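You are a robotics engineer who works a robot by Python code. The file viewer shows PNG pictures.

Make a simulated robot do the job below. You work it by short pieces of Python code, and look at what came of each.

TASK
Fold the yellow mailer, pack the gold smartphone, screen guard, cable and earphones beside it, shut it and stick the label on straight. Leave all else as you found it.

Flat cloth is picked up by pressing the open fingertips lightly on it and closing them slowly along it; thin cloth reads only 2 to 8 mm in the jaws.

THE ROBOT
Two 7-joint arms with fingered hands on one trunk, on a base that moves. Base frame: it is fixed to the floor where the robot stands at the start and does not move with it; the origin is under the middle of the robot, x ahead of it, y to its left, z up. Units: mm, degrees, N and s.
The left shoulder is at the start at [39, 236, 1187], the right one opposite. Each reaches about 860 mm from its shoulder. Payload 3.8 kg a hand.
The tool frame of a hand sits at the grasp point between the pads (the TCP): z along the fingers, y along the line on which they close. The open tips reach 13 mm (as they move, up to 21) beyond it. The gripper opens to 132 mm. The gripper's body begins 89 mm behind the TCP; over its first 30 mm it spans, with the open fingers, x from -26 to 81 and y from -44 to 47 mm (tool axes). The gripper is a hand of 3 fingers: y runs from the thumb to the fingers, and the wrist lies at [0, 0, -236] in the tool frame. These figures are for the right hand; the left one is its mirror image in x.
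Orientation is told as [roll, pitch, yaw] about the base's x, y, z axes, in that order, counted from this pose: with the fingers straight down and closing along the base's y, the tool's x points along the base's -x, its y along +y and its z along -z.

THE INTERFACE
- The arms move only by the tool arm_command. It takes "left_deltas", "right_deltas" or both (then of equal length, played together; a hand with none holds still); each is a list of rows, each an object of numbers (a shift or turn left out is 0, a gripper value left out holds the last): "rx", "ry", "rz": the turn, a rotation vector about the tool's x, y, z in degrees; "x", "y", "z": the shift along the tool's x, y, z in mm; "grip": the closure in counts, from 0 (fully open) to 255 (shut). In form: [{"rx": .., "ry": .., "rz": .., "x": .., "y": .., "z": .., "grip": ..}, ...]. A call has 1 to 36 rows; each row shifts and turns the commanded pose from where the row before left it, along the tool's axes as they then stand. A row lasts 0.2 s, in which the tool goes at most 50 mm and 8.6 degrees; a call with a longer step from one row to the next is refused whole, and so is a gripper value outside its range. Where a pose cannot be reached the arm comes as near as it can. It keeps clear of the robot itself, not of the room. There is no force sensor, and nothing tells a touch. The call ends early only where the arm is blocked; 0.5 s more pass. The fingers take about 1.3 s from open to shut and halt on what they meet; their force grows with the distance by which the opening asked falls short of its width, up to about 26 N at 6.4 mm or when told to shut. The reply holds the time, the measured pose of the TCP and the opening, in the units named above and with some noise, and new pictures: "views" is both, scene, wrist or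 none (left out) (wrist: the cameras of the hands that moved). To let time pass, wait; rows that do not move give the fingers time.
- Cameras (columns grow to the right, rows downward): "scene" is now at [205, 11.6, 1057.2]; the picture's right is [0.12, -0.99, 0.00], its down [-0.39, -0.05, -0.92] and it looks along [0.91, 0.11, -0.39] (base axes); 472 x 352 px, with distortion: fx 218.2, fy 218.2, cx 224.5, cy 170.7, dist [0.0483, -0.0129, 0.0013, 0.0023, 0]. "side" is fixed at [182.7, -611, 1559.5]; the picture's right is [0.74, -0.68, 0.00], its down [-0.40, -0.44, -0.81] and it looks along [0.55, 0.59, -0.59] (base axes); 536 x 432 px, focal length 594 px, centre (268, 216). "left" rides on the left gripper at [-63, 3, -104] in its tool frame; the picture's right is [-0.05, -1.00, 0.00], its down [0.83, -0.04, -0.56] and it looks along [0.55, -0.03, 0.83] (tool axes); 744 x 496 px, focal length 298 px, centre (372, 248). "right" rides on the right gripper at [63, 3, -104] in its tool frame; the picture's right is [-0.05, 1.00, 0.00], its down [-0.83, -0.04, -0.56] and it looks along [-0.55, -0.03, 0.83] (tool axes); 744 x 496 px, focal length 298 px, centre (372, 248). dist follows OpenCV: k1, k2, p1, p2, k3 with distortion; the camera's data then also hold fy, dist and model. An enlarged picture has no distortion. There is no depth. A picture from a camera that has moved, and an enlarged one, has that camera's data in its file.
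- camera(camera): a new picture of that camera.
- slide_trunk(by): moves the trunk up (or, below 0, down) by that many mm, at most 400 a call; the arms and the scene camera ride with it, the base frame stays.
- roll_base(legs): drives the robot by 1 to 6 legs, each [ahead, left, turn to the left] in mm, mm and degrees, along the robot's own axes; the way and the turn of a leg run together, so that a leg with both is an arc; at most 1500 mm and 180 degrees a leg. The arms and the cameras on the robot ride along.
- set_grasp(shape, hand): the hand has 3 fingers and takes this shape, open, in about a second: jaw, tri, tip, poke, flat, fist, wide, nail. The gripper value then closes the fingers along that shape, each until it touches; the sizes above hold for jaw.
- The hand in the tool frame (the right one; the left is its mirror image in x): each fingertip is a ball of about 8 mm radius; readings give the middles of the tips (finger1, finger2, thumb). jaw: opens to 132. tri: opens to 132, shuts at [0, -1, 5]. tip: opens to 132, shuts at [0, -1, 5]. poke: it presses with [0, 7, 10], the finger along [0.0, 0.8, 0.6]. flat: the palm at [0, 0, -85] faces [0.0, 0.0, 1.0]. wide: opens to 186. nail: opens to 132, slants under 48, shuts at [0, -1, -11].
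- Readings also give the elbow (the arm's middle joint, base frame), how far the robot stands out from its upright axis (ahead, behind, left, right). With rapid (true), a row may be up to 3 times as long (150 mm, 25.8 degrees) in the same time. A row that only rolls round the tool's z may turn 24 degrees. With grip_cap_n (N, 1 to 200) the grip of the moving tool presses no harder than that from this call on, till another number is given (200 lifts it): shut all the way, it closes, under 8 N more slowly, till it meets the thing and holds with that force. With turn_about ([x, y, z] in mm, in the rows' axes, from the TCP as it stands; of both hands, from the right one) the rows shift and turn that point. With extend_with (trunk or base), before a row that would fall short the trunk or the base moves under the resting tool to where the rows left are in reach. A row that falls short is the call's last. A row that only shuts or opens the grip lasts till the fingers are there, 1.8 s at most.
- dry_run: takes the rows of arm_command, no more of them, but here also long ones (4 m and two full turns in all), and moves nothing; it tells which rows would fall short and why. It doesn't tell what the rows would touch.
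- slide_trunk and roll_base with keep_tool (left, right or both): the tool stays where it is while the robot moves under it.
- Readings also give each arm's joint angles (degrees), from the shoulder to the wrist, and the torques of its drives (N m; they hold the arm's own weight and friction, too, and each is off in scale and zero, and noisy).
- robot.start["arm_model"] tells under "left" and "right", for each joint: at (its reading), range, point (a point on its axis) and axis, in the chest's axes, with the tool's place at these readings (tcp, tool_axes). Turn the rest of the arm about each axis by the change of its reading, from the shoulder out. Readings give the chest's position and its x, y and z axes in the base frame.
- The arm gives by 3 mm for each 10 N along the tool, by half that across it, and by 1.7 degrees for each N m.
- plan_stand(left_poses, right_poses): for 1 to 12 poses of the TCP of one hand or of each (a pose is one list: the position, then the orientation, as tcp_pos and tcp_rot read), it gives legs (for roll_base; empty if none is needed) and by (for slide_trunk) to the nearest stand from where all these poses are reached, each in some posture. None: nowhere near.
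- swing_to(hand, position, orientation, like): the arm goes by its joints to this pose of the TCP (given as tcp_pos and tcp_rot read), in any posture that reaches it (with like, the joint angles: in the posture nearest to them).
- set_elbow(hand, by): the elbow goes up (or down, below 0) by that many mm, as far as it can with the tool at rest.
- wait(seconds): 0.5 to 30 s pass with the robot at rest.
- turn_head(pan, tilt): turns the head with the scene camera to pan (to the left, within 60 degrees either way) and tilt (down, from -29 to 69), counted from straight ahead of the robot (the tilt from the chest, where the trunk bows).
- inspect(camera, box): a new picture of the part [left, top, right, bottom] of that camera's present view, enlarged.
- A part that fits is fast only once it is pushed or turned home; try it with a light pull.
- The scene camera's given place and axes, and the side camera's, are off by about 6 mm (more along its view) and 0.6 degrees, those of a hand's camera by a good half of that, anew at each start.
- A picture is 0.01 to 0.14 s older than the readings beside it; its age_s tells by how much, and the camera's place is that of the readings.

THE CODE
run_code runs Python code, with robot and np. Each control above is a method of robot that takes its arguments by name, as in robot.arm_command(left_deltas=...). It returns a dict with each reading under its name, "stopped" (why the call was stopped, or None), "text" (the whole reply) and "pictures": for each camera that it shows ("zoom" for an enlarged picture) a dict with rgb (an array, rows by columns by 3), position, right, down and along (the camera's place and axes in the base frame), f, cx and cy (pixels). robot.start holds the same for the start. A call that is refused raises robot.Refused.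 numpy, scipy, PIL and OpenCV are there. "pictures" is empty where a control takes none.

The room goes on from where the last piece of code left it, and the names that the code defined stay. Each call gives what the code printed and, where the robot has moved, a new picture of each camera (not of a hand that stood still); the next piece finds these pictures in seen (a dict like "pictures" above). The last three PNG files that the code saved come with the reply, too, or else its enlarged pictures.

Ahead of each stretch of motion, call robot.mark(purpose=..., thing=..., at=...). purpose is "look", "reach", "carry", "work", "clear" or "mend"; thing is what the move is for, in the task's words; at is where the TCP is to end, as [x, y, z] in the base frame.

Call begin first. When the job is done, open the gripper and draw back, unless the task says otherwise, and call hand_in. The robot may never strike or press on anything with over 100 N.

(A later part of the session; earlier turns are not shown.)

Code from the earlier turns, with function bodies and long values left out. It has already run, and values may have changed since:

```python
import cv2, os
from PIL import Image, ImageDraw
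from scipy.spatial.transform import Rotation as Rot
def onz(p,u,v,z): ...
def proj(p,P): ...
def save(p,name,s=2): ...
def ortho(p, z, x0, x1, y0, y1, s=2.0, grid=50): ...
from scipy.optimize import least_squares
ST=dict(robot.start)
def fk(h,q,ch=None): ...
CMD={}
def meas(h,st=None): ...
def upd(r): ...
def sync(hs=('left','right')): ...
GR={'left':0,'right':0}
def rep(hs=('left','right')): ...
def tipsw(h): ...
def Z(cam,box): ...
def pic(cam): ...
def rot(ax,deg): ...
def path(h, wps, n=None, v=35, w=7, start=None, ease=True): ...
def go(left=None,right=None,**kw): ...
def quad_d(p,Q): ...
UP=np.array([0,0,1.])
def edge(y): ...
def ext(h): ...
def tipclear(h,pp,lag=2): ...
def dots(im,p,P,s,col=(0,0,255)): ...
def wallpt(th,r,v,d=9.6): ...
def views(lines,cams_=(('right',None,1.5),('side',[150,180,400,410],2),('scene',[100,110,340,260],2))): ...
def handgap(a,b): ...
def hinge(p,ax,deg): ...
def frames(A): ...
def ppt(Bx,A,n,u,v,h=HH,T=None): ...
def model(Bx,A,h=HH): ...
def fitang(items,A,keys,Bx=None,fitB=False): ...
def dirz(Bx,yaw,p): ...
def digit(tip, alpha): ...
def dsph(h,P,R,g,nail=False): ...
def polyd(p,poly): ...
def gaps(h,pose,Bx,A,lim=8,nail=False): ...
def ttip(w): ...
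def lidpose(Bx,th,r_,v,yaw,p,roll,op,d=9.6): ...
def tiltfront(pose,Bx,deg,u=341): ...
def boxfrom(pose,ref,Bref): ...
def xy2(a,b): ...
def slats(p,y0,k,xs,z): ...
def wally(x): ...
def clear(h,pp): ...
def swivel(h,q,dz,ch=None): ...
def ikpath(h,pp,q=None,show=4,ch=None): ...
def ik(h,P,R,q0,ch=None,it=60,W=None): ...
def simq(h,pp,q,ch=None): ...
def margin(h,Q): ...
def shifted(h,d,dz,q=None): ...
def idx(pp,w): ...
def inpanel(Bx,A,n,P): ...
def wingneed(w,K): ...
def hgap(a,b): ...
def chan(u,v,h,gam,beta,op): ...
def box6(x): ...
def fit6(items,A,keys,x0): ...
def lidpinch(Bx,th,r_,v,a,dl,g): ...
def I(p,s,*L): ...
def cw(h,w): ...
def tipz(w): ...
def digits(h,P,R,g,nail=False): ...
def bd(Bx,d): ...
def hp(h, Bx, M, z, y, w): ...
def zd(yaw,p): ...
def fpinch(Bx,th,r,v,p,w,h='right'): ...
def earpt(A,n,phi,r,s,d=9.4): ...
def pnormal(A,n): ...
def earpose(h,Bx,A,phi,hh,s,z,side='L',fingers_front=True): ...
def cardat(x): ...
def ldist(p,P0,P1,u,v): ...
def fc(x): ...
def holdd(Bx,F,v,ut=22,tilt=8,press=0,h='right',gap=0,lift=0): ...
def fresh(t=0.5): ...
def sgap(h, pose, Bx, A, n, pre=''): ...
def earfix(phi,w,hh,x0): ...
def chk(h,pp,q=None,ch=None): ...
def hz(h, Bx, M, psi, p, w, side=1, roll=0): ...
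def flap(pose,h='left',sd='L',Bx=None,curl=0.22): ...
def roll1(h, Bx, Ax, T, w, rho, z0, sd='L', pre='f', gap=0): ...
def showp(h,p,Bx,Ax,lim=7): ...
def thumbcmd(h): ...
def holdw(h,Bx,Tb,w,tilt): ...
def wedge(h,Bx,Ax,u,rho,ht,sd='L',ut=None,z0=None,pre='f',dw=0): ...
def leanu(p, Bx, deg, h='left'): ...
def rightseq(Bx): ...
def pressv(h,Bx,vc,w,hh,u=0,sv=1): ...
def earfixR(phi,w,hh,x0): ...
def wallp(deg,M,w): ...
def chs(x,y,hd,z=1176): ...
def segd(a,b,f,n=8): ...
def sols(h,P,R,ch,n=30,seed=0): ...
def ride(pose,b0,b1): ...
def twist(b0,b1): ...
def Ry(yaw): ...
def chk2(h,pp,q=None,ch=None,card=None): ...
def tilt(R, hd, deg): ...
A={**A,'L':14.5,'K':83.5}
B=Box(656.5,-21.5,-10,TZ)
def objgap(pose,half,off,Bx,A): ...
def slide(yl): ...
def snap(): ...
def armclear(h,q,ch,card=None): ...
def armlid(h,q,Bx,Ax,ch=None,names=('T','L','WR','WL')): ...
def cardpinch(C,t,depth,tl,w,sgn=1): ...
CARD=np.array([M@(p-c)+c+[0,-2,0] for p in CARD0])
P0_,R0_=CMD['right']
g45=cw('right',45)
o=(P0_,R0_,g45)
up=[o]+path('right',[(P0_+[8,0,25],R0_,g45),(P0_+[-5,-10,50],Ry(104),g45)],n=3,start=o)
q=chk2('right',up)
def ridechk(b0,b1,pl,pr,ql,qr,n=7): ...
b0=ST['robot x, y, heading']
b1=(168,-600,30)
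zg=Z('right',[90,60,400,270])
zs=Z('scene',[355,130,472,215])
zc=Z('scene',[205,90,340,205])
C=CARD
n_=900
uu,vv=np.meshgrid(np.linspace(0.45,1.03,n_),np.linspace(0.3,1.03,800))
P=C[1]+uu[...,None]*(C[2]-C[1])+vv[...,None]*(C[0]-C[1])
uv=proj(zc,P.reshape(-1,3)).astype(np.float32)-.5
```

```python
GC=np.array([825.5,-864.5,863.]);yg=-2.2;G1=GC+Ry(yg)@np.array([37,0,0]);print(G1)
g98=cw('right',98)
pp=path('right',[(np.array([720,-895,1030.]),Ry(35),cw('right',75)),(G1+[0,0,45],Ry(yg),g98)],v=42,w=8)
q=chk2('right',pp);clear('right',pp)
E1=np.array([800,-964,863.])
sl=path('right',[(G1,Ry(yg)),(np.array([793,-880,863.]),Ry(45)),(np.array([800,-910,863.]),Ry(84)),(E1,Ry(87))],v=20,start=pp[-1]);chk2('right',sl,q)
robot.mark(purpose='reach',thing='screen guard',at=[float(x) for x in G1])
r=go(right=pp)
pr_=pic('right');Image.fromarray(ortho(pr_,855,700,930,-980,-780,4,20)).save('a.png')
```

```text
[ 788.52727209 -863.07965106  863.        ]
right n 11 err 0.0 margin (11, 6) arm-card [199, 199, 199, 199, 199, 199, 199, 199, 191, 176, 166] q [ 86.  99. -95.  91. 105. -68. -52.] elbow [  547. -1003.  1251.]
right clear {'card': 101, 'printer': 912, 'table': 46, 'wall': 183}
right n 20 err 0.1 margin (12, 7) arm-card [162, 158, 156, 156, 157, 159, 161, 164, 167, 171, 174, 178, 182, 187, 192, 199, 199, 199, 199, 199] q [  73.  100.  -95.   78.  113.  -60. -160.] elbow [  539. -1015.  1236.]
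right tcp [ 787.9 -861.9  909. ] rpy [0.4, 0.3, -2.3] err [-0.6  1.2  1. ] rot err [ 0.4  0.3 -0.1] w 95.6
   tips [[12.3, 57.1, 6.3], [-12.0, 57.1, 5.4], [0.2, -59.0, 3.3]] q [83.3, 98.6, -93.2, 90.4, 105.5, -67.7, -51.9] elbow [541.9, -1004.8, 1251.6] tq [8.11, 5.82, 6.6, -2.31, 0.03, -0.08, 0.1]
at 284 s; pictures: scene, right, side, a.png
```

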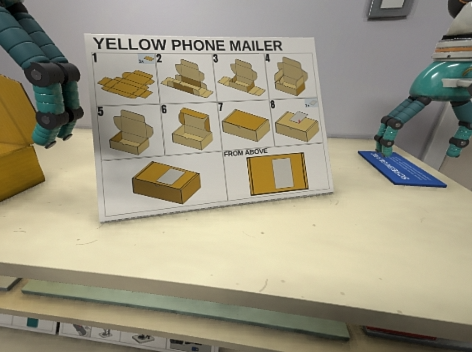

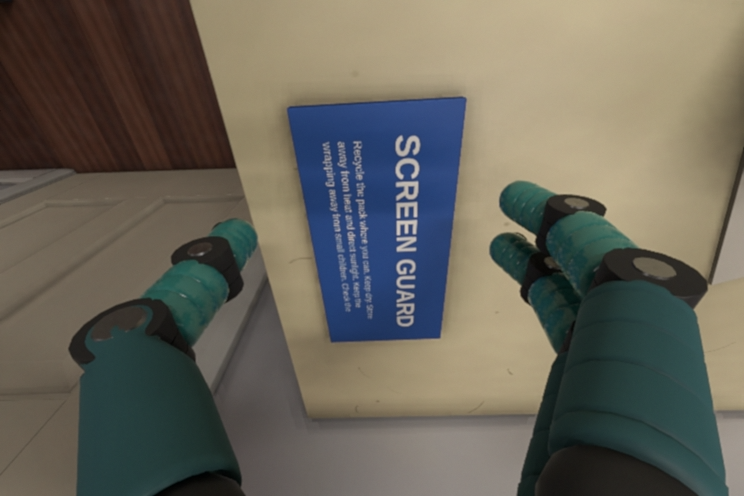

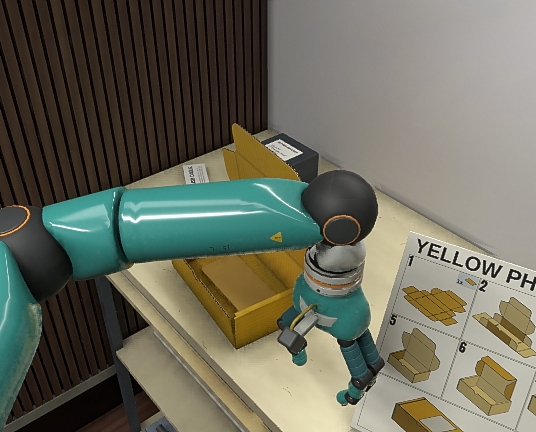

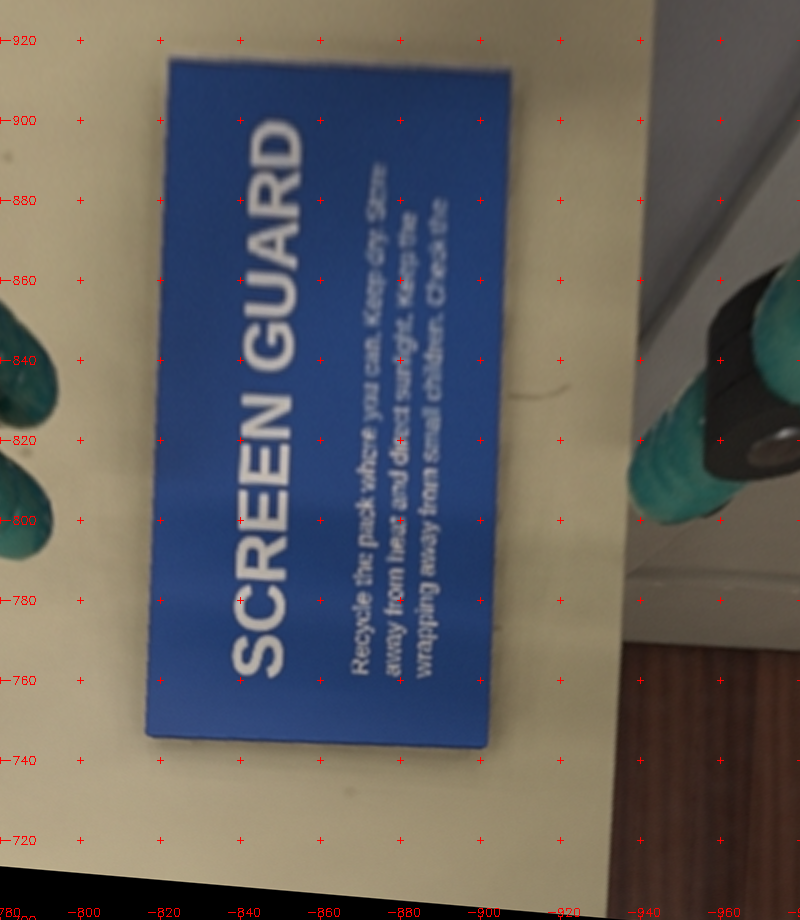

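```python
G1=np.array([790.5,-862,862.]);yg=-2;g95=cw('right',96)
r=go(right=path('right',[(G1,Ry(yg),g95)],n=4),grip_cap_n=6);print(np.round(tipsw('right'),1),ext('right'))
r=go(right=[(G1,Ry(yg),cw('right',74))]);print(np.round(tipsw('right'),1),ext('right'))
save(Z('scene',[370,130,472,215]),'a.png',2)
```

```text
right tcp [ 788.1 -860.7  863.7] rpy [0.5, 0.1, -2.1] err [-2.4  1.3  1.7] rot err [ 0.5  0.1 -0.1] w 96.9
   tips [[11.4, 56.7, 5.2], [-12.6, 56.2, 5.0], [-0.4, -56.6, 4.0]] q [78.2, 95.0, -94.2, 88.2, 105.1, -61.4, -52.2] elbow [558.7, -996.4, 1237.2] tq [7.52, 6.25, 5.14, -1.46, -0.02, 0.09, 0.15]
[[ 778.8 -803.6  859. ]
 [ 802.7 -805.   859.2]
 [ 786.4 -917.2  859.2]] [-0.4 -0.3  4.1]
right tcp [ 789.1 -859.9  863.4] rpy [0.4, 0.1, -2.1] err [-1.4  2.1  1.4] rot err [ 0.4  0.1 -0.1] w 83.1
   tips [[11.9, 48.8, 4.7], [-11.0, 50.5, 5.5], [-0.1, -48.1, 4.0]] q [78.3, 94.9, -94.2, 88.3, 105.0, -61.5, -52.1] elbow [557.5, -996.5, 1233.7] tq [7.12, 6.25, 4.15, -1.75, -0.27, -0.19, 0.2]
[[ 779.  -810.7  859.1]
 [ 801.9 -809.8  858.2]
 [ 787.4 -907.9  859.1]] [-0.2  1.1  5.3]
at 286 s; pictures: scene, right, side, a.png
```

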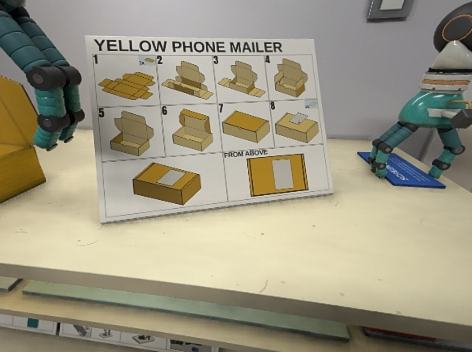

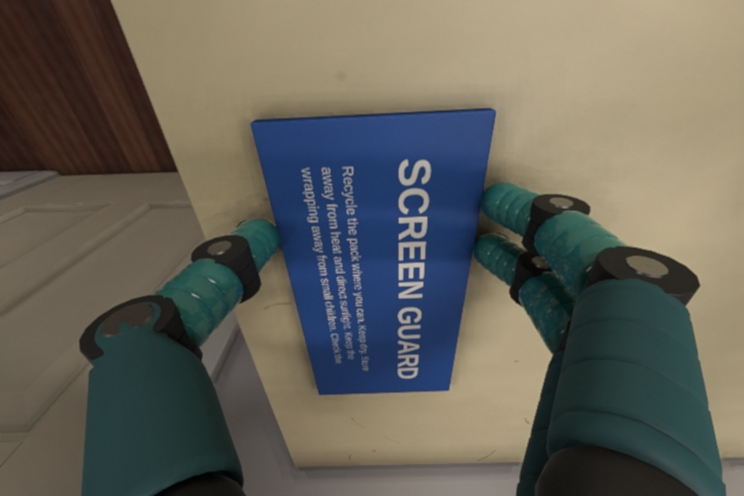

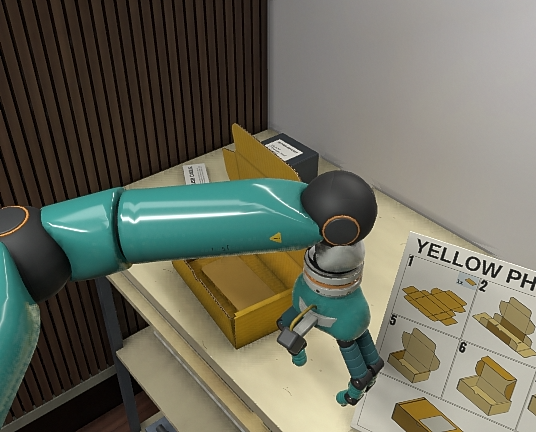

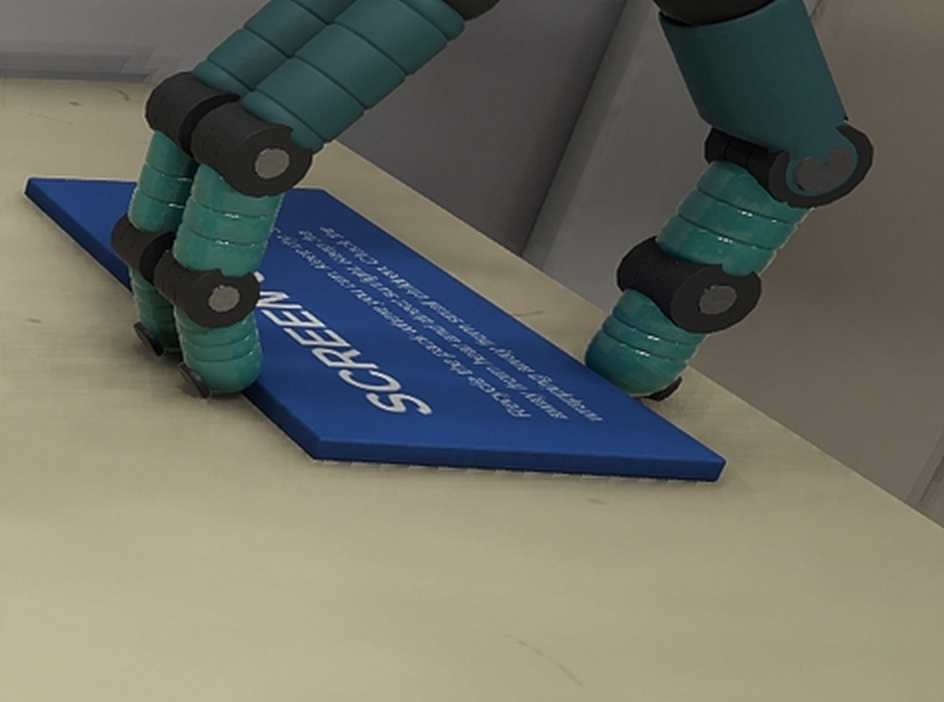

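```python
g74=cw('right',74);zt=862.5
sl=path('right',[(np.array([794,-876,zt]),Ry(42),g74),(np.array([799,-900,zt]),Ry(80),g74),(np.array([800,-925,zt]),Ry(87),g74)],v=16,w=7)
robot.mark(purpose='work',thing='screen guard',at=[798,-964,863])
r=go(right=sl);print(np.round(tipsw('right'),1),ext('right'))
pr_=pic('right');Image.fromarray(ortho(pr_,855,720,880,-1010,-780,4,20)).save('a.png')
```

```text
right tcp [ 797.5 -922.5  865.4] rpy [0.0, -0.2, 87.1] err [-2.5  2.5  2.9] rot err [ 0.2 -0.   0.1] w 77.1
   tips [[12.2, 48.4, 5.1], [-12.3, 47.1, 5.5], [0.0, -46.9, 3.9]] q [71.4, 97.9, -89.8, 81.5, 109.1, -61.9, -152.6] elbow [543.4, -1008.6, 1231.5] tq [6.1, 8.32, 4.29, -2.04, -0.27, -0.27, 0.13]
[[ 748.5 -932.2  860.3]
 [ 751.1 -907.8  859.9]
 [ 844.3 -924.9  861.5]] [0.4 1.4 4. ]
at 289 s; pictures: scene, right, side, a.png
```

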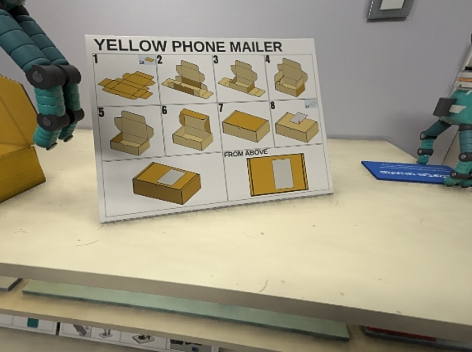

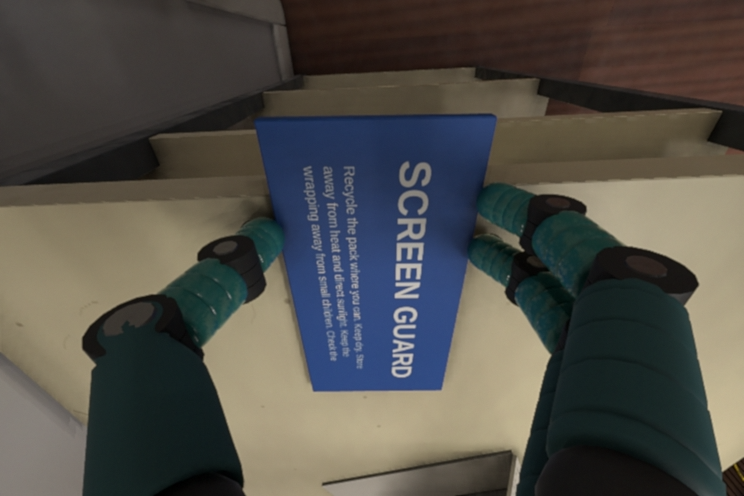

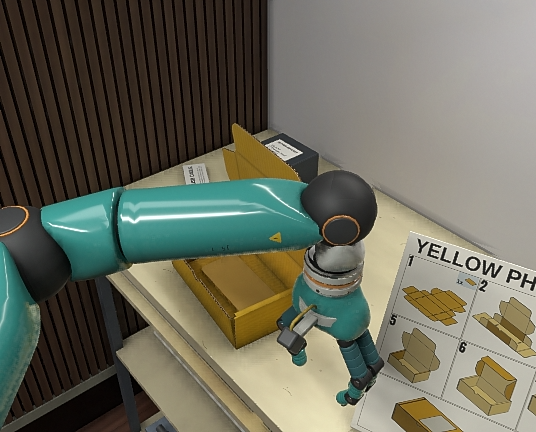

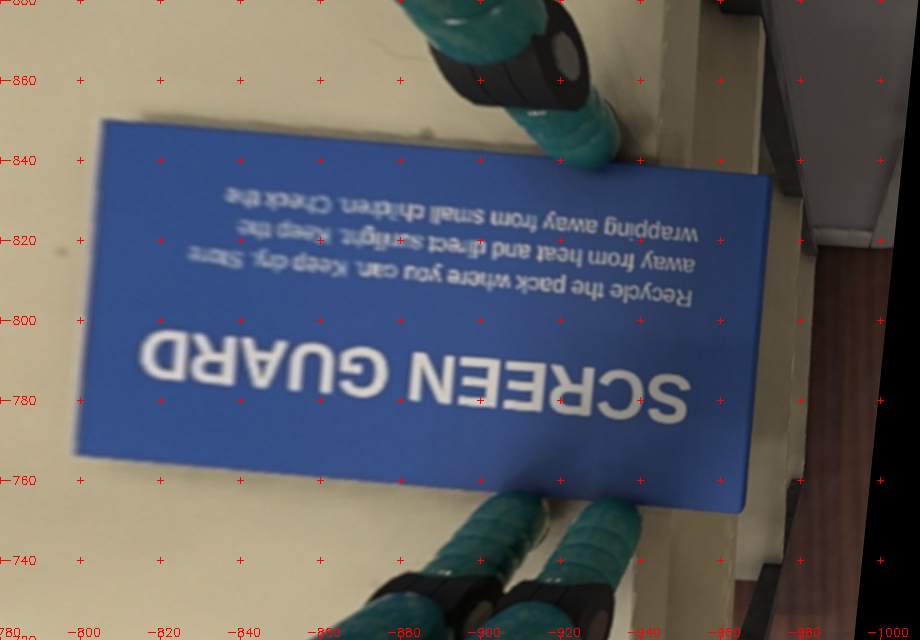

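```python
E1=np.array([798,-962.5,864.]);g93=cw('right',94)
r=go(right=path('right',[(np.array([799.3,-940,863.3]),Ry(87),g74),(E1,Ry(87),g74)],n=5));print(np.round(tipsw('right'),1),ext('right'))
pr_=pic('right');Image.fromarray(ortho(pr_,855,720,880,-1040,-810,4,20)).save('a.png')
```

```text
right tcp [ 795.9 -960.5  865.1] rpy [0.5, -0.2, 87.1] err [-2.1  2.   1.1] rot err [0.2 0.5 0.1] w 63.8
   tips [[11.8, 38.5, 4.8], [-12.2, 40.1, 5.1], [-0.4, -41.0, 4.5]] q [68.5, 100.0, -89.7, 78.4, 112.4, -61.3, -159.3] elbow [536.6, -1017.4, 1238.8] tq [7.39, 9.67, 5.34, -2.65, -0.08, -0.13, 0.16]
[[ 756.8 -970.3  860.6]
 [ 756.4 -946.3  860.4]
 [ 836.8 -962.2  860.2]] [ 0.1  0.6 -0.1]
at 291 s; pictures: scene, right, side, a.png
```

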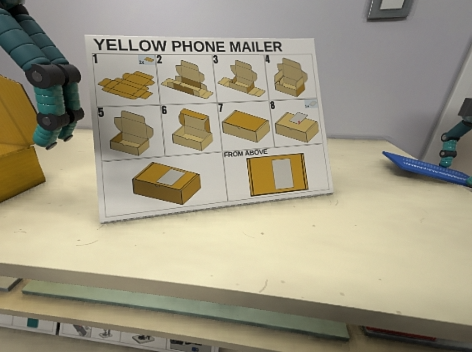

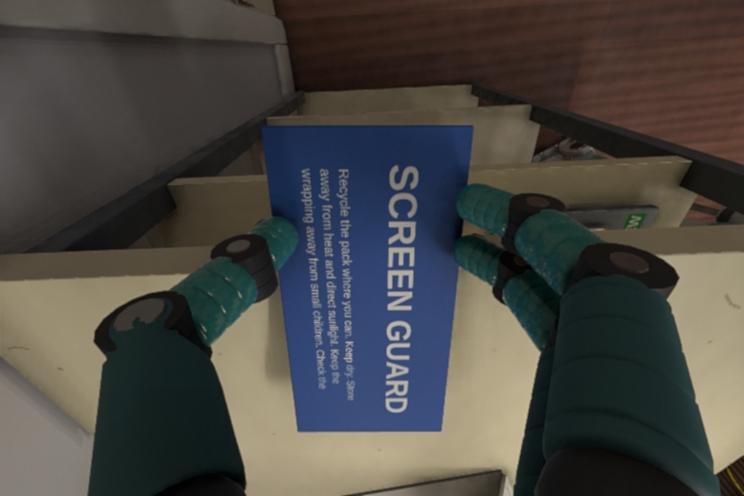

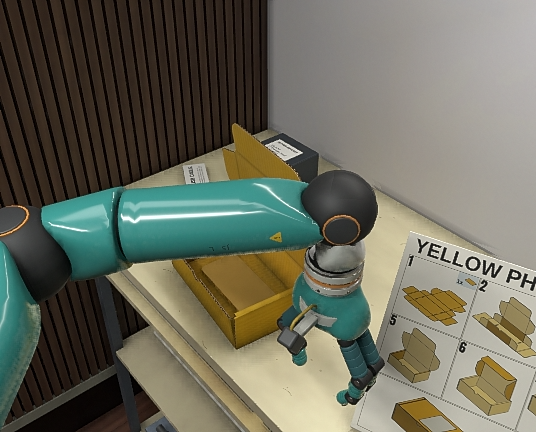

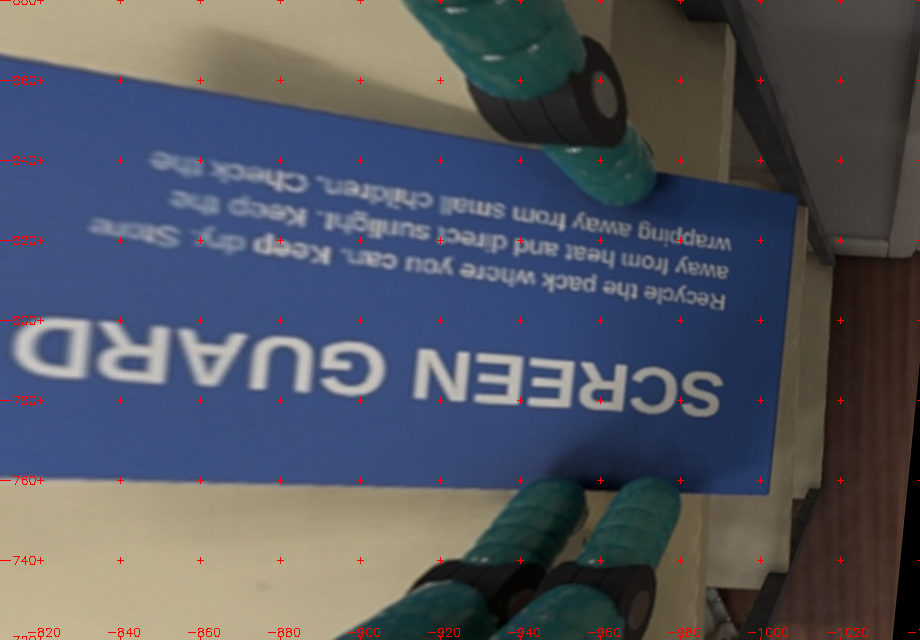

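```python
def fitrect(obs,L,Wd,x0):
    def f(x):
        R=Rot.from_euler('xyz',x[3:],degrees=True).as_matrix();r=[]
        for p,u,v,(a,b) in obs: r+=list(proj(p,(x[:3]+R@np.array([a*L/2,b*Wd/2,0]))[None])[0]-[u,v])
        return r
    s=least_squares(f,x0);return np.round(s.x,1),np.round(s.fun,1)
print(fitrect([(pr_,262,126,(-1,-1)),(pr_,473,126,(-1,1)),(pr_,442,431,(1,1)),(pr_,298,431,(1,-1))],166,83,np.array([800,-925,855,0,0,87.])))
print([np.round(onz(pr_,u,v,850),1) for u,v in ((20,280),(90,276),(700,252))])
save(Z('scene',[370,130,472,215]),'a.png',2)
```

```text
(array([ 8.017e+02, -9.229e+02,  8.611e+02,  3.000e-01, -1.310e+01,
        8.450e+01]), array([ 0.1,  0.1,  0.1, -0.5, -1.4,  0.3,  1.1,  0.4]))
[array([ 974.8, -949.7,  850. ]), array([ 938.5, -948.5,  850. ]), array([ 642.2, -932.7,  850. ])]
at 291 s; pictures: a.png
```

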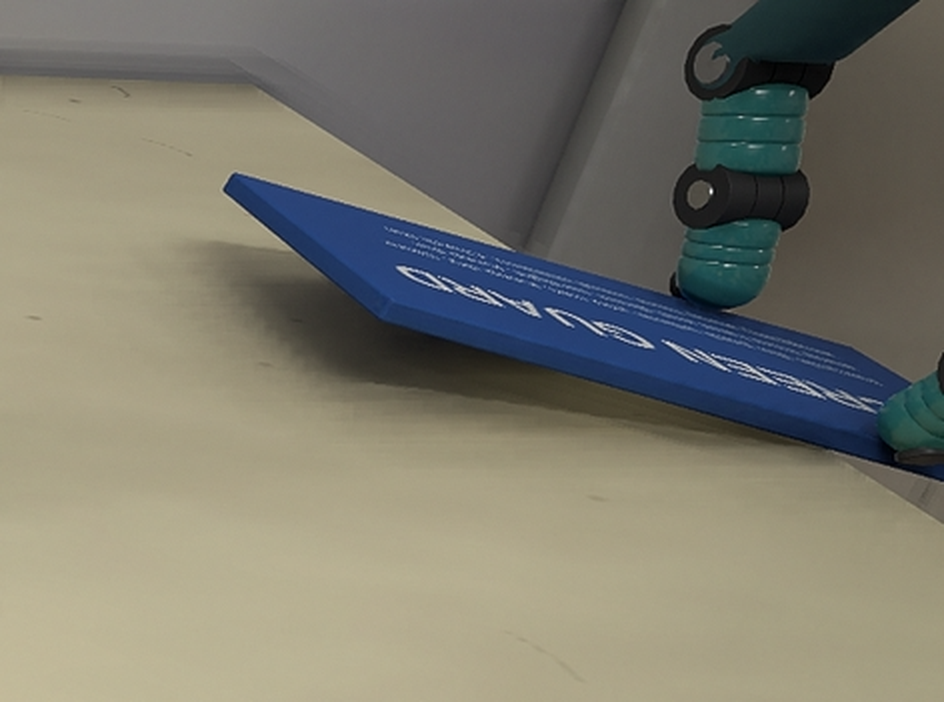

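```python
g97=cw('right',98);Rg=Ry(85)
robot.mark(purpose='reach',thing='screen guard',at=[798,-964,855])
r=go(right=[(E1+[0,0,3],Ry(87),g74),(E1+[0,0,7],Ry(87),g74),(E1+[0,0,7],Ry(87),g97)])
pr_=pic('right');Image.fromarray(ortho(pr_,855.5,720,880,-1040,-810,4,20)).save('a.png')
```

```text
right tcp [ 797.2 -962.1  871.6] rpy [0.3, 0.0, 87.0] err [-0.8  0.4  0.6] rot err [0.  0.3 0. ] w 96.0
   tips [[12.1, 57.0, 4.5], [-12.3, 56.6, 5.1], [-0.3, -58.1, 3.6]] q [69.0, 100.5, -89.2, 78.6, 112.2, -62.3, -159.2] elbow [531.3, -1018.4, 1239.0] tq [7.53, 9.35, 5.47, -2.56, -0.03, -0.09, 0.15]
at 293 s; pictures: scene, right, side, a.png
```

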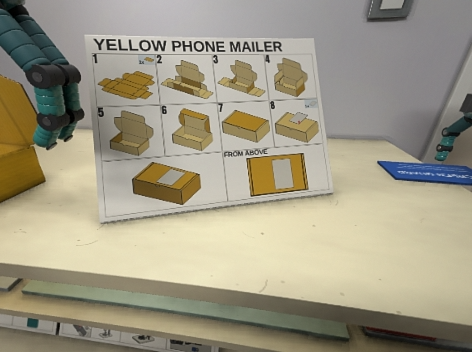

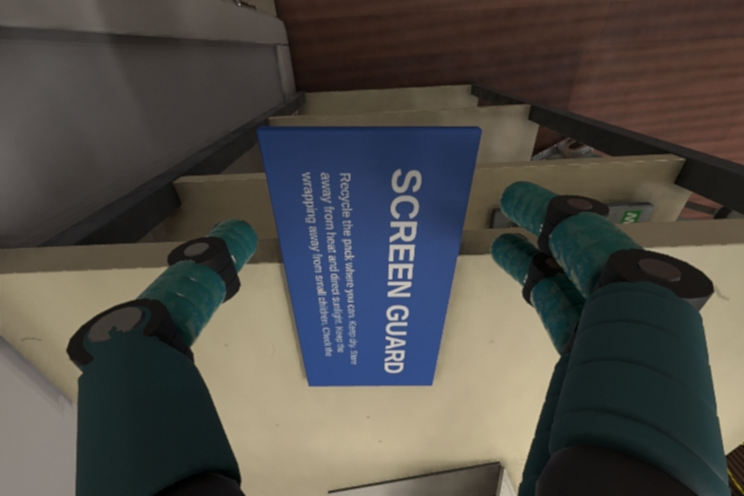

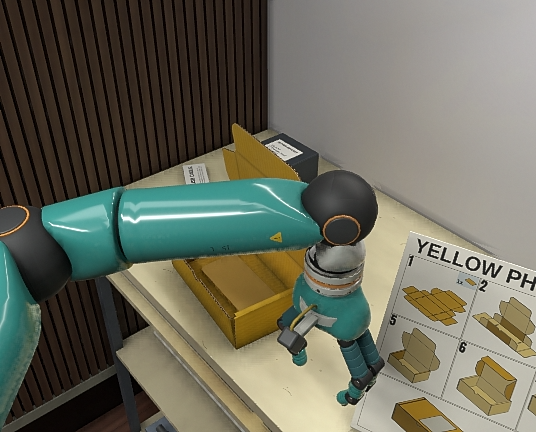

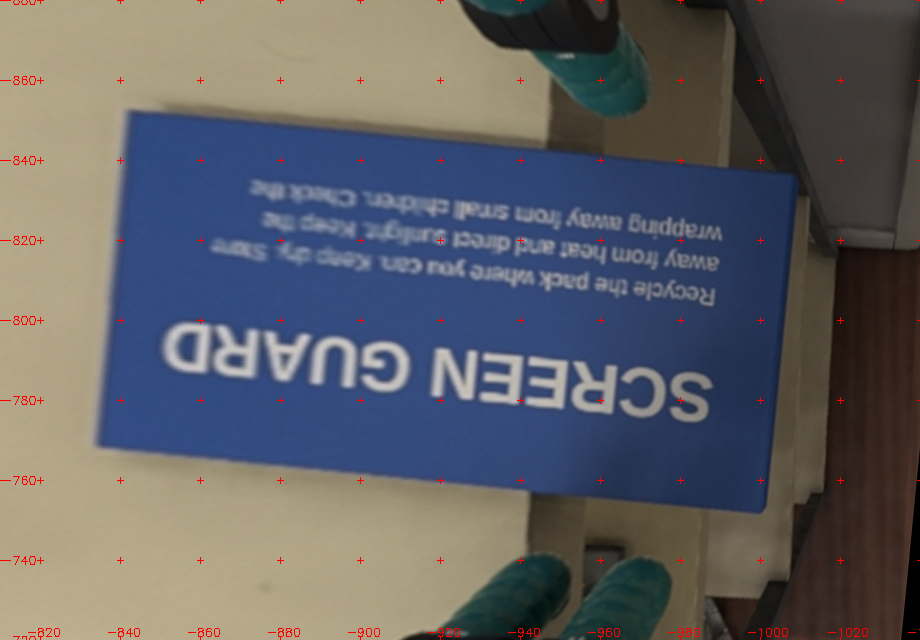

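```python
Pg=np.array([798.8,-965.6,854.3]);Rg=Ry(84.5)
r=go(right=path('right',[(Pg+[0,0,9],Rg,g97),(Pg,Rg,g97)],n=3),grip_cap_n=12);print(np.round(tipsw('right'),1),ext('right'))
r=go(right=[(Pg,Rg,255)]);print(np.round(tipsw('right'),1),ext('right'))
save(Z('right',[200,100,560,400]),'a.png',1.5);save(Z('scene',[370,130,472,215]),'b.png',2)
```

```text
right tcp [ 797.3 -964.5  854.8] rpy [0.4, -0.1, 84.5] err [-1.5  1.1  0.5] rot err [0.1 0.4 0. ] w 96.0
   tips [[12.1, 57.0, 4.5], [-12.3, 56.6, 5.1], [-0.3, -58.1, 3.6]] q [67.1, 98.9, -89.7, 76.9, 113.0, -60.2, -157.6] elbow [540.4, -1016.1, 1229.8] tq [7.34, 10.57, 5.29, -2.6, 0.0, -0.01, 0.15]
[[ 739.4 -971.1  850.7]
 [ 742.1 -946.8  850.1]
 [ 855.1 -969.8  850.8]] [ 0.   0.6 -0.5]
right tcp [ 797.3 -964.6  854.9] rpy [0.4, -0.1, 84.5] err [-1.5  1.   0.6] rot err [0.1 0.4 0. ] w 76.8
   tips [[11.6, 44.9, 5.1], [-11.7, 44.8, 5.6], [-0.2, -51.5, 5.0]] q [67.1, 99.0, -89.7, 77.0, 112.9, -60.2, -157.6] elbow [541.7, -1015.6, 1230.8] tq [7.74, 10.05, 5.43, -2.74, -0.03, -0.12, 0.14]
[[ 751.5 -971.8  850.1]
 [ 753.8 -948.6  849.6]
 [ 848.5 -969.3  849.5]] [ 0.1  0.3 -0.7]
at 295 s; pictures: scene, right, side, a.png, b.png
```

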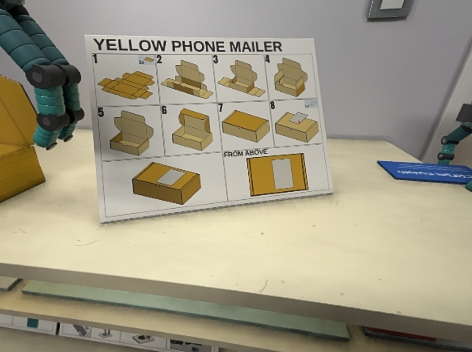

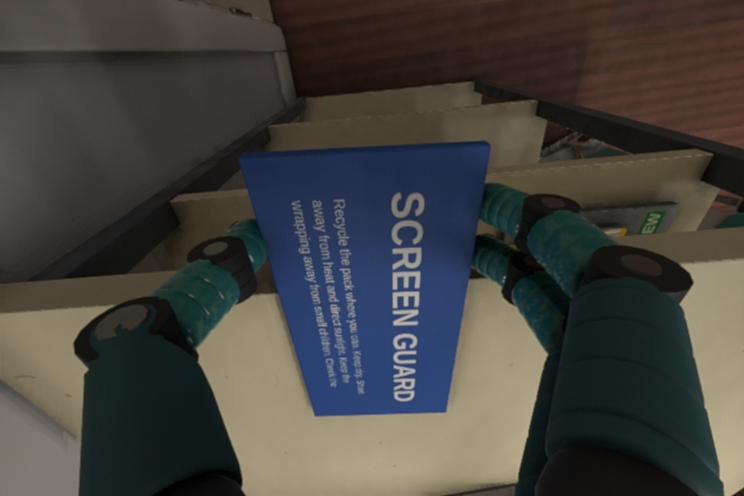

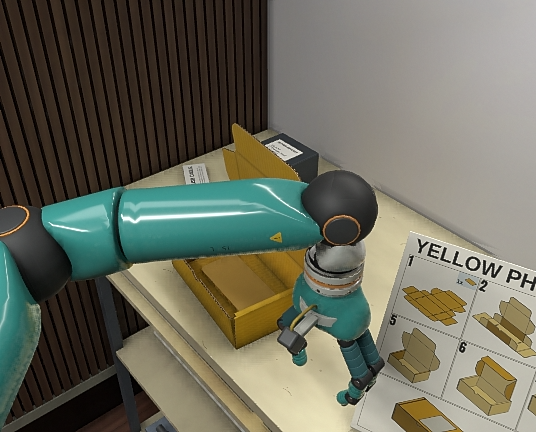

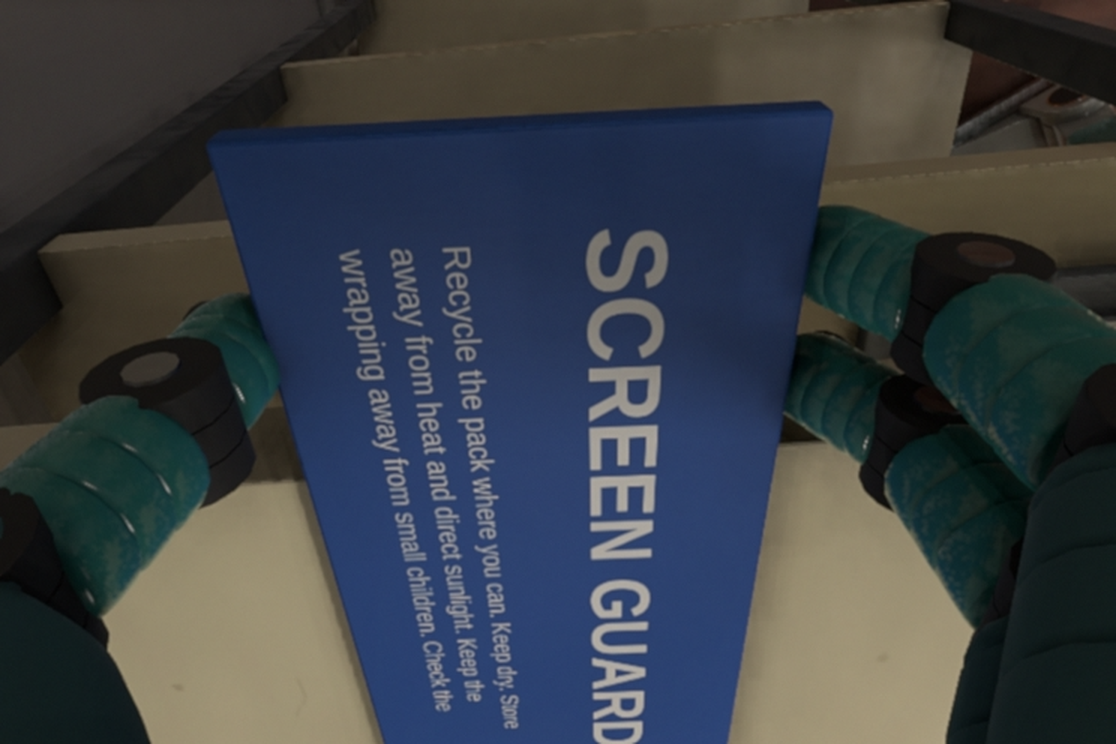

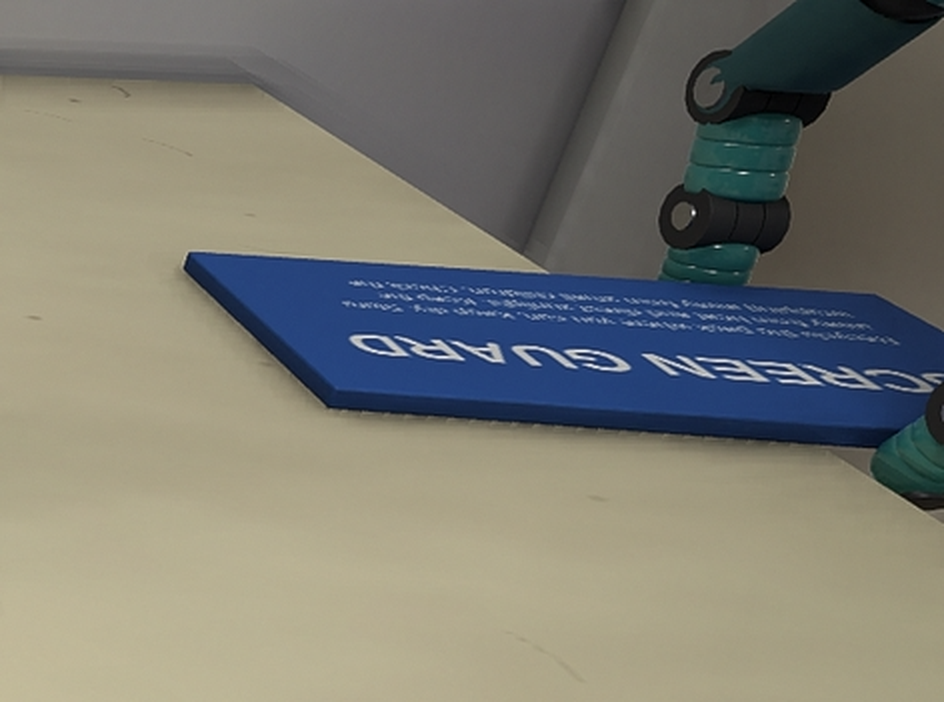

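```python
robot.mark(purpose='carry',thing='screen guard',at=[650,-62,868])
r=go(right=path('right',[(Pg+[0,0,14],Rg,255),(Pg+[-6,14,30],Rg,255),(Pg+[-30,50,45],Rg,255)],n=6))
z1=Z('right',[200,100,560,440]);upd(robot.wait(seconds=1.5));z2=Z('right',[200,100,560,440]);print(ST['right_width'],ST['right_fingertips'])
Image.fromarray(np.hstack([z['rgb'][:,110:634] for z in(z1,z2)])).save('a.png')
zs=Z('side',[150,115,370,355])
print('cable',[np.round(onz(zs,u/2,v/2,868),1).tolist() for u,v in [(258,181),(335,174),(355,251),(273,262)]],np.round(onz(zs,274/2,277/2,850),1))
ps=pic('side');print('ear',[np.round(onz(ps,u/2,v/2,868),1).tolist() for u,v in [(191,419),(235,395),(268,411),(222,437)]],np.round(onz(ps,111,224,850),1))
```

```text
right tcp [ 766.8 -916.   900.7] rpy [0.2, 0.0, 84.5] err [-2.  -0.4  1.4] rot err [ 0.   0.2 -0. ] w 75.5
   tips [[12.7, 43.3, 4.5], [-11.7, 44.3, 5.2], [-0.2, -51.5, 5.0]] q [71.3, 105.0, -85.4, 92.6, 106.4, -64.9, -144.2] elbow [515.7, -1027.4, 1254.0] tq [7.49, 8.12, 6.28, -2.41, 0.06, -0.15, 0.12]
75.5 [[12.7, 43.3, 4.5], [-11.7, 44.3, 5.2], [-0.2, -51.5, 5.0]]
cable [[813.4, 356.2, 868.0], [853.7, 330.3, 868.0], [808.5, 252.6, 868.0], [765.9, 276.0, 868.0]] [771.8 285.6 850. ]
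ear [[584.2, 336.8, 868.0], [639.0, 344.0, 868.0], [648.4, 296.3, 868.0], [591.1, 288.9, 868.0]] [592.2 296.1 850. ]
at 298 s; pictures: scene, right, side, a.png
```

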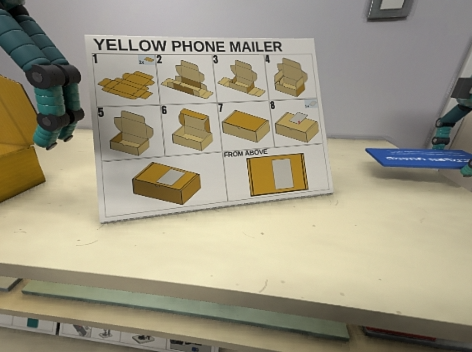

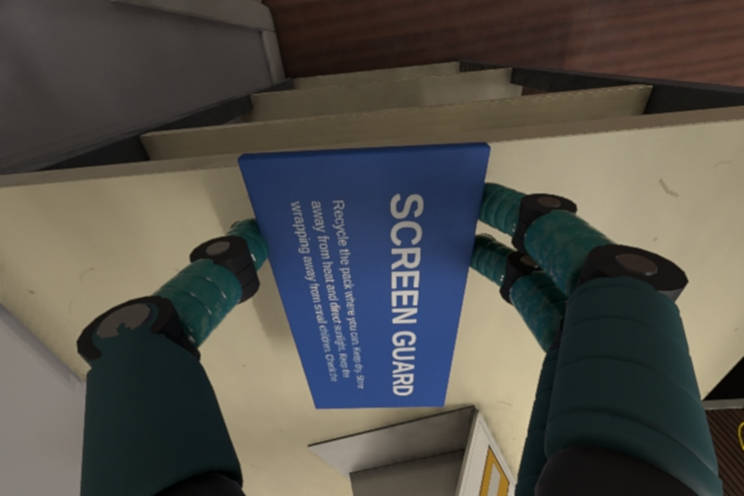

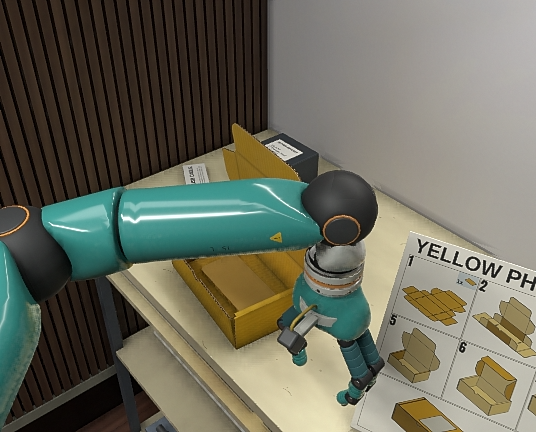

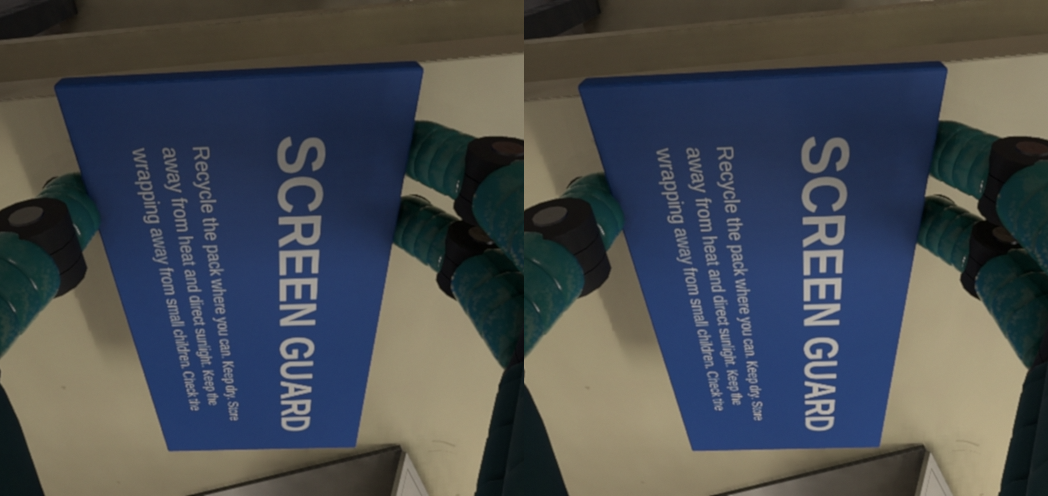

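```python
CB=np.array([816,313,864.]);EP=np.array([619,323,864.])
b0=ST['robot x, y, heading'];ql0=np.array(ST['left_joint angles']);qr0=np.array(ST['right_joint angles'])
def ewall(Q,h,ch): 
    return round(min(min(wally(p[0])-p[1]-r for p,r in zip(fk(h,a,ch)[2][2:6],(55,55,48,40))) for a in Q))
res=[]
for hd in (0,-12,-25):
  for x in (150,195):
    for y in (-130,-70,-10):
        b1=(x,y,hd);ch=chs(*b1);s=(*ride(CMD['left'],b0,b1),0)
        pp=path('left',[(CB+[-60,-40,130],Ry(70)),(CB,Ry(60)),(CB+[-60,-40,130],Ry(90)),(B.w([-30,60,130]),Ry(150)),(B.w([0,-35,30]),Ry(170)),(B.w([-20,40,130]),Ry(175)),(EP+[0,-20,100],Ry(187)),(EP,Ry(187))],v=49,w=8.5,start=s,ease=False)
        Q,E,em=simq('left',pp,ql0,ch)
        res.append((round(em,1),ewall(Q,'left',ch),margin('left',Q),b1,round(Q[:,3].min()),np.round(s[0]).tolist()))
for r_ in res: print(r_)
```

```text
(np.float64(152.3), -16, (3, 4), (150, -130, 0), 5, [603.0, -76.0, 1006.0])
(np.float64(32.2), -79, (13, 4), (150, -70, 0), 15, [603.0, -16.0, 1006.0])
(np.float64(162.9), -32, (3, 4), (150, -10, 0), 5, [603.0, 44.0, 1006.0])
(np.float64(196.9), -40, (3, 4), (195, -130, 0), 5, [648.0, -76.0, 1006.0])
(np.float64(0.1), -97, (14, 7), (195, -70, 0), 33, [648.0, -16.0, 1006.0])
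(np.float64(0.1), -144, (10, 7), (195, -10, 0), 42, [648.0, 44.0, 1006.0])
(np.float64(6.0), -25, (11, 4), (150, -130, -12), 14, [604.0, -171.0, 1006.0])
(np.float64(0.1), -81, (14, 7), (150, -70, -12), 34, [604.0, -111.0, 1006.0])
(np.float64(0.0), -132, (10, 7), (150, -10, -12), 43, [604.0, -51.0, 1006.0])
(np.float64(0.0), -31, (11, 7), (195, -130, -12), 50, [649.0, -171.0, 1006.0])
(np.float64(0.1), -89, (6, 7), (195, -70, -12), 59, [649.0, -111.0, 1006.0])
(np.float64(0.8), -152, (3, 7), (195, -10, -12), 65, [649.0, -51.0, 1006.0])
(np.float64(0.0), 7, (12, 7), (150, -130, -25), 46, [583.0, -273.0, 1006.0])
(np.float64(0.1), -46, (7, 7), (150, -70, -25), 58, [583.0, -213.0, 1006.0])
(np.float64(0.1), -104, (3, 7), (150, -10, -25), 65, [583.0, -153.0, 1006.0])
(np.float64(0.0), 6, (4, 7), (195, -130, -25), 66, [628.0, -273.0, 1006.0])
(np.float64(6.3), -87, (3, 6), (195, -70, -25), 74, [628.0, -213.0, 1006.0])
(np.float64(22.2), -139, (3, 6), (195, -10, -25), 80, [628.0, -153.0, 1006.0])
at 298 s; pictures: none, as the robot has not moved
```

```python
b1=(195,-160,-14);ch=chs(*b1)
def rf(b,x,y,z): return rot(UP,b[2])@np.array([x,y,0.])+[b[0],b[1],z]
pr0=pic('right');gfit=fitrect([(pr0,239,154,(-1,-1)),(pr0,490,143,(-1,1)),(pr0,445,406,(1,1)),(pr0,315,408,(1,-1))],166,83,np.array([770,-870,900,0,0,85.]));print(gfit)
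P_,R_=meas('right');GOFF=R_.T@(gfit[0][:3]-P_);print('guard top centre in tool',np.round(GOFF,1))
g80=cw('right',80);s=(*CMD['right'],g80)
TR=rf(b0,385,-130,965);print(TR)
pr=path('right',[(np.array([670,-880,940.]),Ry(92)),(np.array([595,-730,962.]),Ry(106)),(TR,Ry(118))],v=36,start=s)
qr=chk2('right',pr);clear('right',pr);print([objgap(p,(83,42,4),(-45,-3,3),B,A)[1] for p in pr])
TL=rf(b0,370,370,1000)
pl=path('left',[(TL,Ry(60+44+20),cw('left',75))],n=len(pr));ql=chk('left',pl)
print(min(hgap(a,b) for a,b in zip(pl,pr)),[gaps('left',p,B,A,30) for p in pl if gaps('left',p,B,A,30)])
ridechk(b0,b1,pl[-1],pr[-1],ql,qr)
s=(*ride(pl[-1],b0,b1),0)
for dz in (0,40):
    pp=path('left',[(CB+[-40,-30,110],Ry(65)),(CB,Ry(60)),(CB+[-60,-40,130],Ry(90)),(B.w([-30,60,130]),Ry(150)),(B.w([0,-35,30]),Ry(170)),(B.w([-20,40,130]),Ry(175)),(EP+[0,-20,100],Ry(187)),(EP,Ry(187))],v=49,w=8.5,start=s,ease=False)
    Q,E,em=simq('left',pp,swivel('left',ql,dz,ch),ch);print(dz,round(em,1),margin('left',Q),[ewall([a],'left',ch) for a in Q[::2]],np.round(Q[-1]))
s=(*ride(pr[-1],b0,b1),g80)
pp=path('right',[(B.w([-50,-140,112]),Ry(78)),(B.w([-15,-45,98]),Ry(80)),(B.w([0,-45,18]),Ry(80))],start=s);q=chk2('right',pp,qr,ch);print(armlid('right',q,B,A,ch))
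```

```text
(array([ 7.740e+02, -8.725e+02,  8.986e+02,  8.000e-01,  1.600e+00,
        8.450e+01]), array([-0. ,  0.1,  0.1, -0.3, -1. ,  0.3,  0.9,  0.1]))
guard top centre in tool [-44.   -2.9   2. ]
[ 570.45865451 -515.87879756  965.        ]
right n 16 err 0.0 margin (7, 4) arm-card [199, 199, 199, 199, 199, 199, 199, 199, 199, 199, 199, 199, 199, 199, 189, 181] q [  93.   59.  -73.  118.   94.  -87. -100.] elbow [ 637. -807. 1216.]
right clear {'card': 67, 'printer': 646, 'table': 47, 'wall': 200}
[82, 80, 72, 62, 63, 77, 91, 101, 106, 102, 98, 93, 88, 82, 76, 70]
left n 16 err 0.0 margin (18, 6) elbow-wall 432 wrist-wall 463 wrist-head 205 maxdq 7.0 q [ 71.  97. -55. 118. -78.  87.  45.] elbow [  11.  -63. 1245.]
404 []
[172.0, -595.0, 30.0] 330 left [308.0, -90.0, 1000.0] card 383 442 {} wall 446 right [570.0, -516.0, 965.0] card 67 180 {} wall 1156
[152.0, -523.0, 23.0] 354 left [352.0, -40.0, 1000.0] card 386 431 {} wall 356 right [558.0, -496.0, 965.0] card 72 197 {} wall 1145
[142.0, -450.0, 15.0] 368 left [402.0, 5.0, 1000.0] card 382 420 {} wall 273 right [548.0, -474.0, 965.0] card 76 201 {} wall 1127
[141.0, -375.0, 8.0] 373 left [457.0, 42.0, 1000.0] card 378 411 {} wall 197 right [541.0, -451.0, 965.0] card 77 201 {} wall 1104
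[150.0, -301.0, 1.0] 368 left [516.0, 73.0, 1000.0] card 374 404 {} wall 130 right [536.0, -427.0, 965.0] card 76 199 {} wall 1075
[168.0, -229.0, -7.0] 354 left [578.0, 95.0, 1000.0] card 370 398 {} wall 73 right [535.0, -403.0, 965.0] card 73 195 {} wall 1040
[195.0, -160.0, -14.0] 330 left [644.0, 109.0, 1000.0] card 366 394 {'WL': (26, 'th mid')} wall 27 right [537.0, -379.0, 965.0] card 68 187 {} wall 1001
0 0.0 (13, 7) [22, 23, 31, 34, 45, 42, 32, 29, 22, 20, 23, 36, 61, 108, 124, 87, 50, 18, 9, 10, 8, 1] [ 50. 112. -76. 103. -74.  53. 112.]
40 0.1 (12, 7) [31, 33, 42, 44, 45, 48, 42, 41, 32, 29, 34, 49, 77, 132, 151, 106, 65, 27, 5, -1, -2, 0] [  95.  112. -120.  103.  -78.   54.  113.]
right n 14 err 0.0 margin (17, 2) arm-card [182, 174, 168, 164, 163, 161, 159, 157, 155, 153, 152, 146, 138, 132] q [ 100.   -5.  -81.   50.   89.  -81. -109.] elbow [ 480. -308. 1152.]
13
at 298 s; pictures: none, as the robot has not moved
```

```python
TL=rf(b0,370,330,1000)
pl=path('left',[(TL,Ry(124),cw('left',75))],n=len(pr));ql=chk('left',pl)
ridechk(b0,b1,pl[-1],pr[-1],ql,qr,2)
robot.mark(purpose='carry',thing='screen guard',at=[650,-62,868])
r=go(left=pl,right=[(p[0],p[1],255) for p in pr])
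print(ST['right_width'])
if not r['stopped'] and ST['right_width']>70:
    b0=ST['robot x, y, heading'];ridechk(b0,b1,(*CMD['left'],GR['left']),pr[-1],ST['left_joint angles'],ST['right_joint angles'],3)
```

```text
left n 16 err 0.0 margin (18, 6) elbow-wall 432 wrist-wall 497 wrist-head 222 maxdq 7.0 q [ 74.  91. -55. 121. -80.  89.  53.] elbow [  37.  -57. 1235.]
[172.0, -595.0, 30.0] 330 left [328.0, -125.0, 1000.0] card 346 411 {} wall 438 right [570.0, -516.0, 965.0] card 67 180 {} wall 1156
[195.0, -160.0, -14.0] 330 left [634.0, 71.0, 1000.0] card 331 361 {'L': (27, 'th mid'), 'T': (27, 'th mid')} wall 40 right [537.0, -379.0, 965.0] card 68 187 {} wall 1001
left tcp [ 329.7 -124.3 1000.1] rpy [0.0, 0.0, 124.1] err [1.5 0.3 0.1] rot err [0.  0.  0.1] w 73.3
   tips [[-12.2, 44.6, 5.6], [12.2, 45.2, 4.8], [0.1, -45.8, 3.8]] q [72.8, 91.2, -53.9, 120.8, -79.8, 89.6, 52.7] elbow [36.9, -57.5, 1232.4] tq [9.25, 8.57, 7.48, -0.37, -0.11, -0.01, 0.22]
right tcp [ 566.4 -516.   965.4] rpy [0.3, 0.0, 118.1] err [-4.1 -0.1  0.4] rot err [-0.1  0.3  0.1] w 6.4
   tips [[11.6, 4.7, 5.9], [-12.8, 29.5, 5.4], [-0.4, -5.3, 4.8]] q [92.5, 59.0, -72.6, 118.3, 94.6, -86.9, -99.0] elbow [637.2, -806.0, 1217.3] tq [13.16, 4.43, 6.57, -0.82, 0.0, -0.07, 0.12]
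6.4
at 303 s; pictures: scene, right, left, side
```

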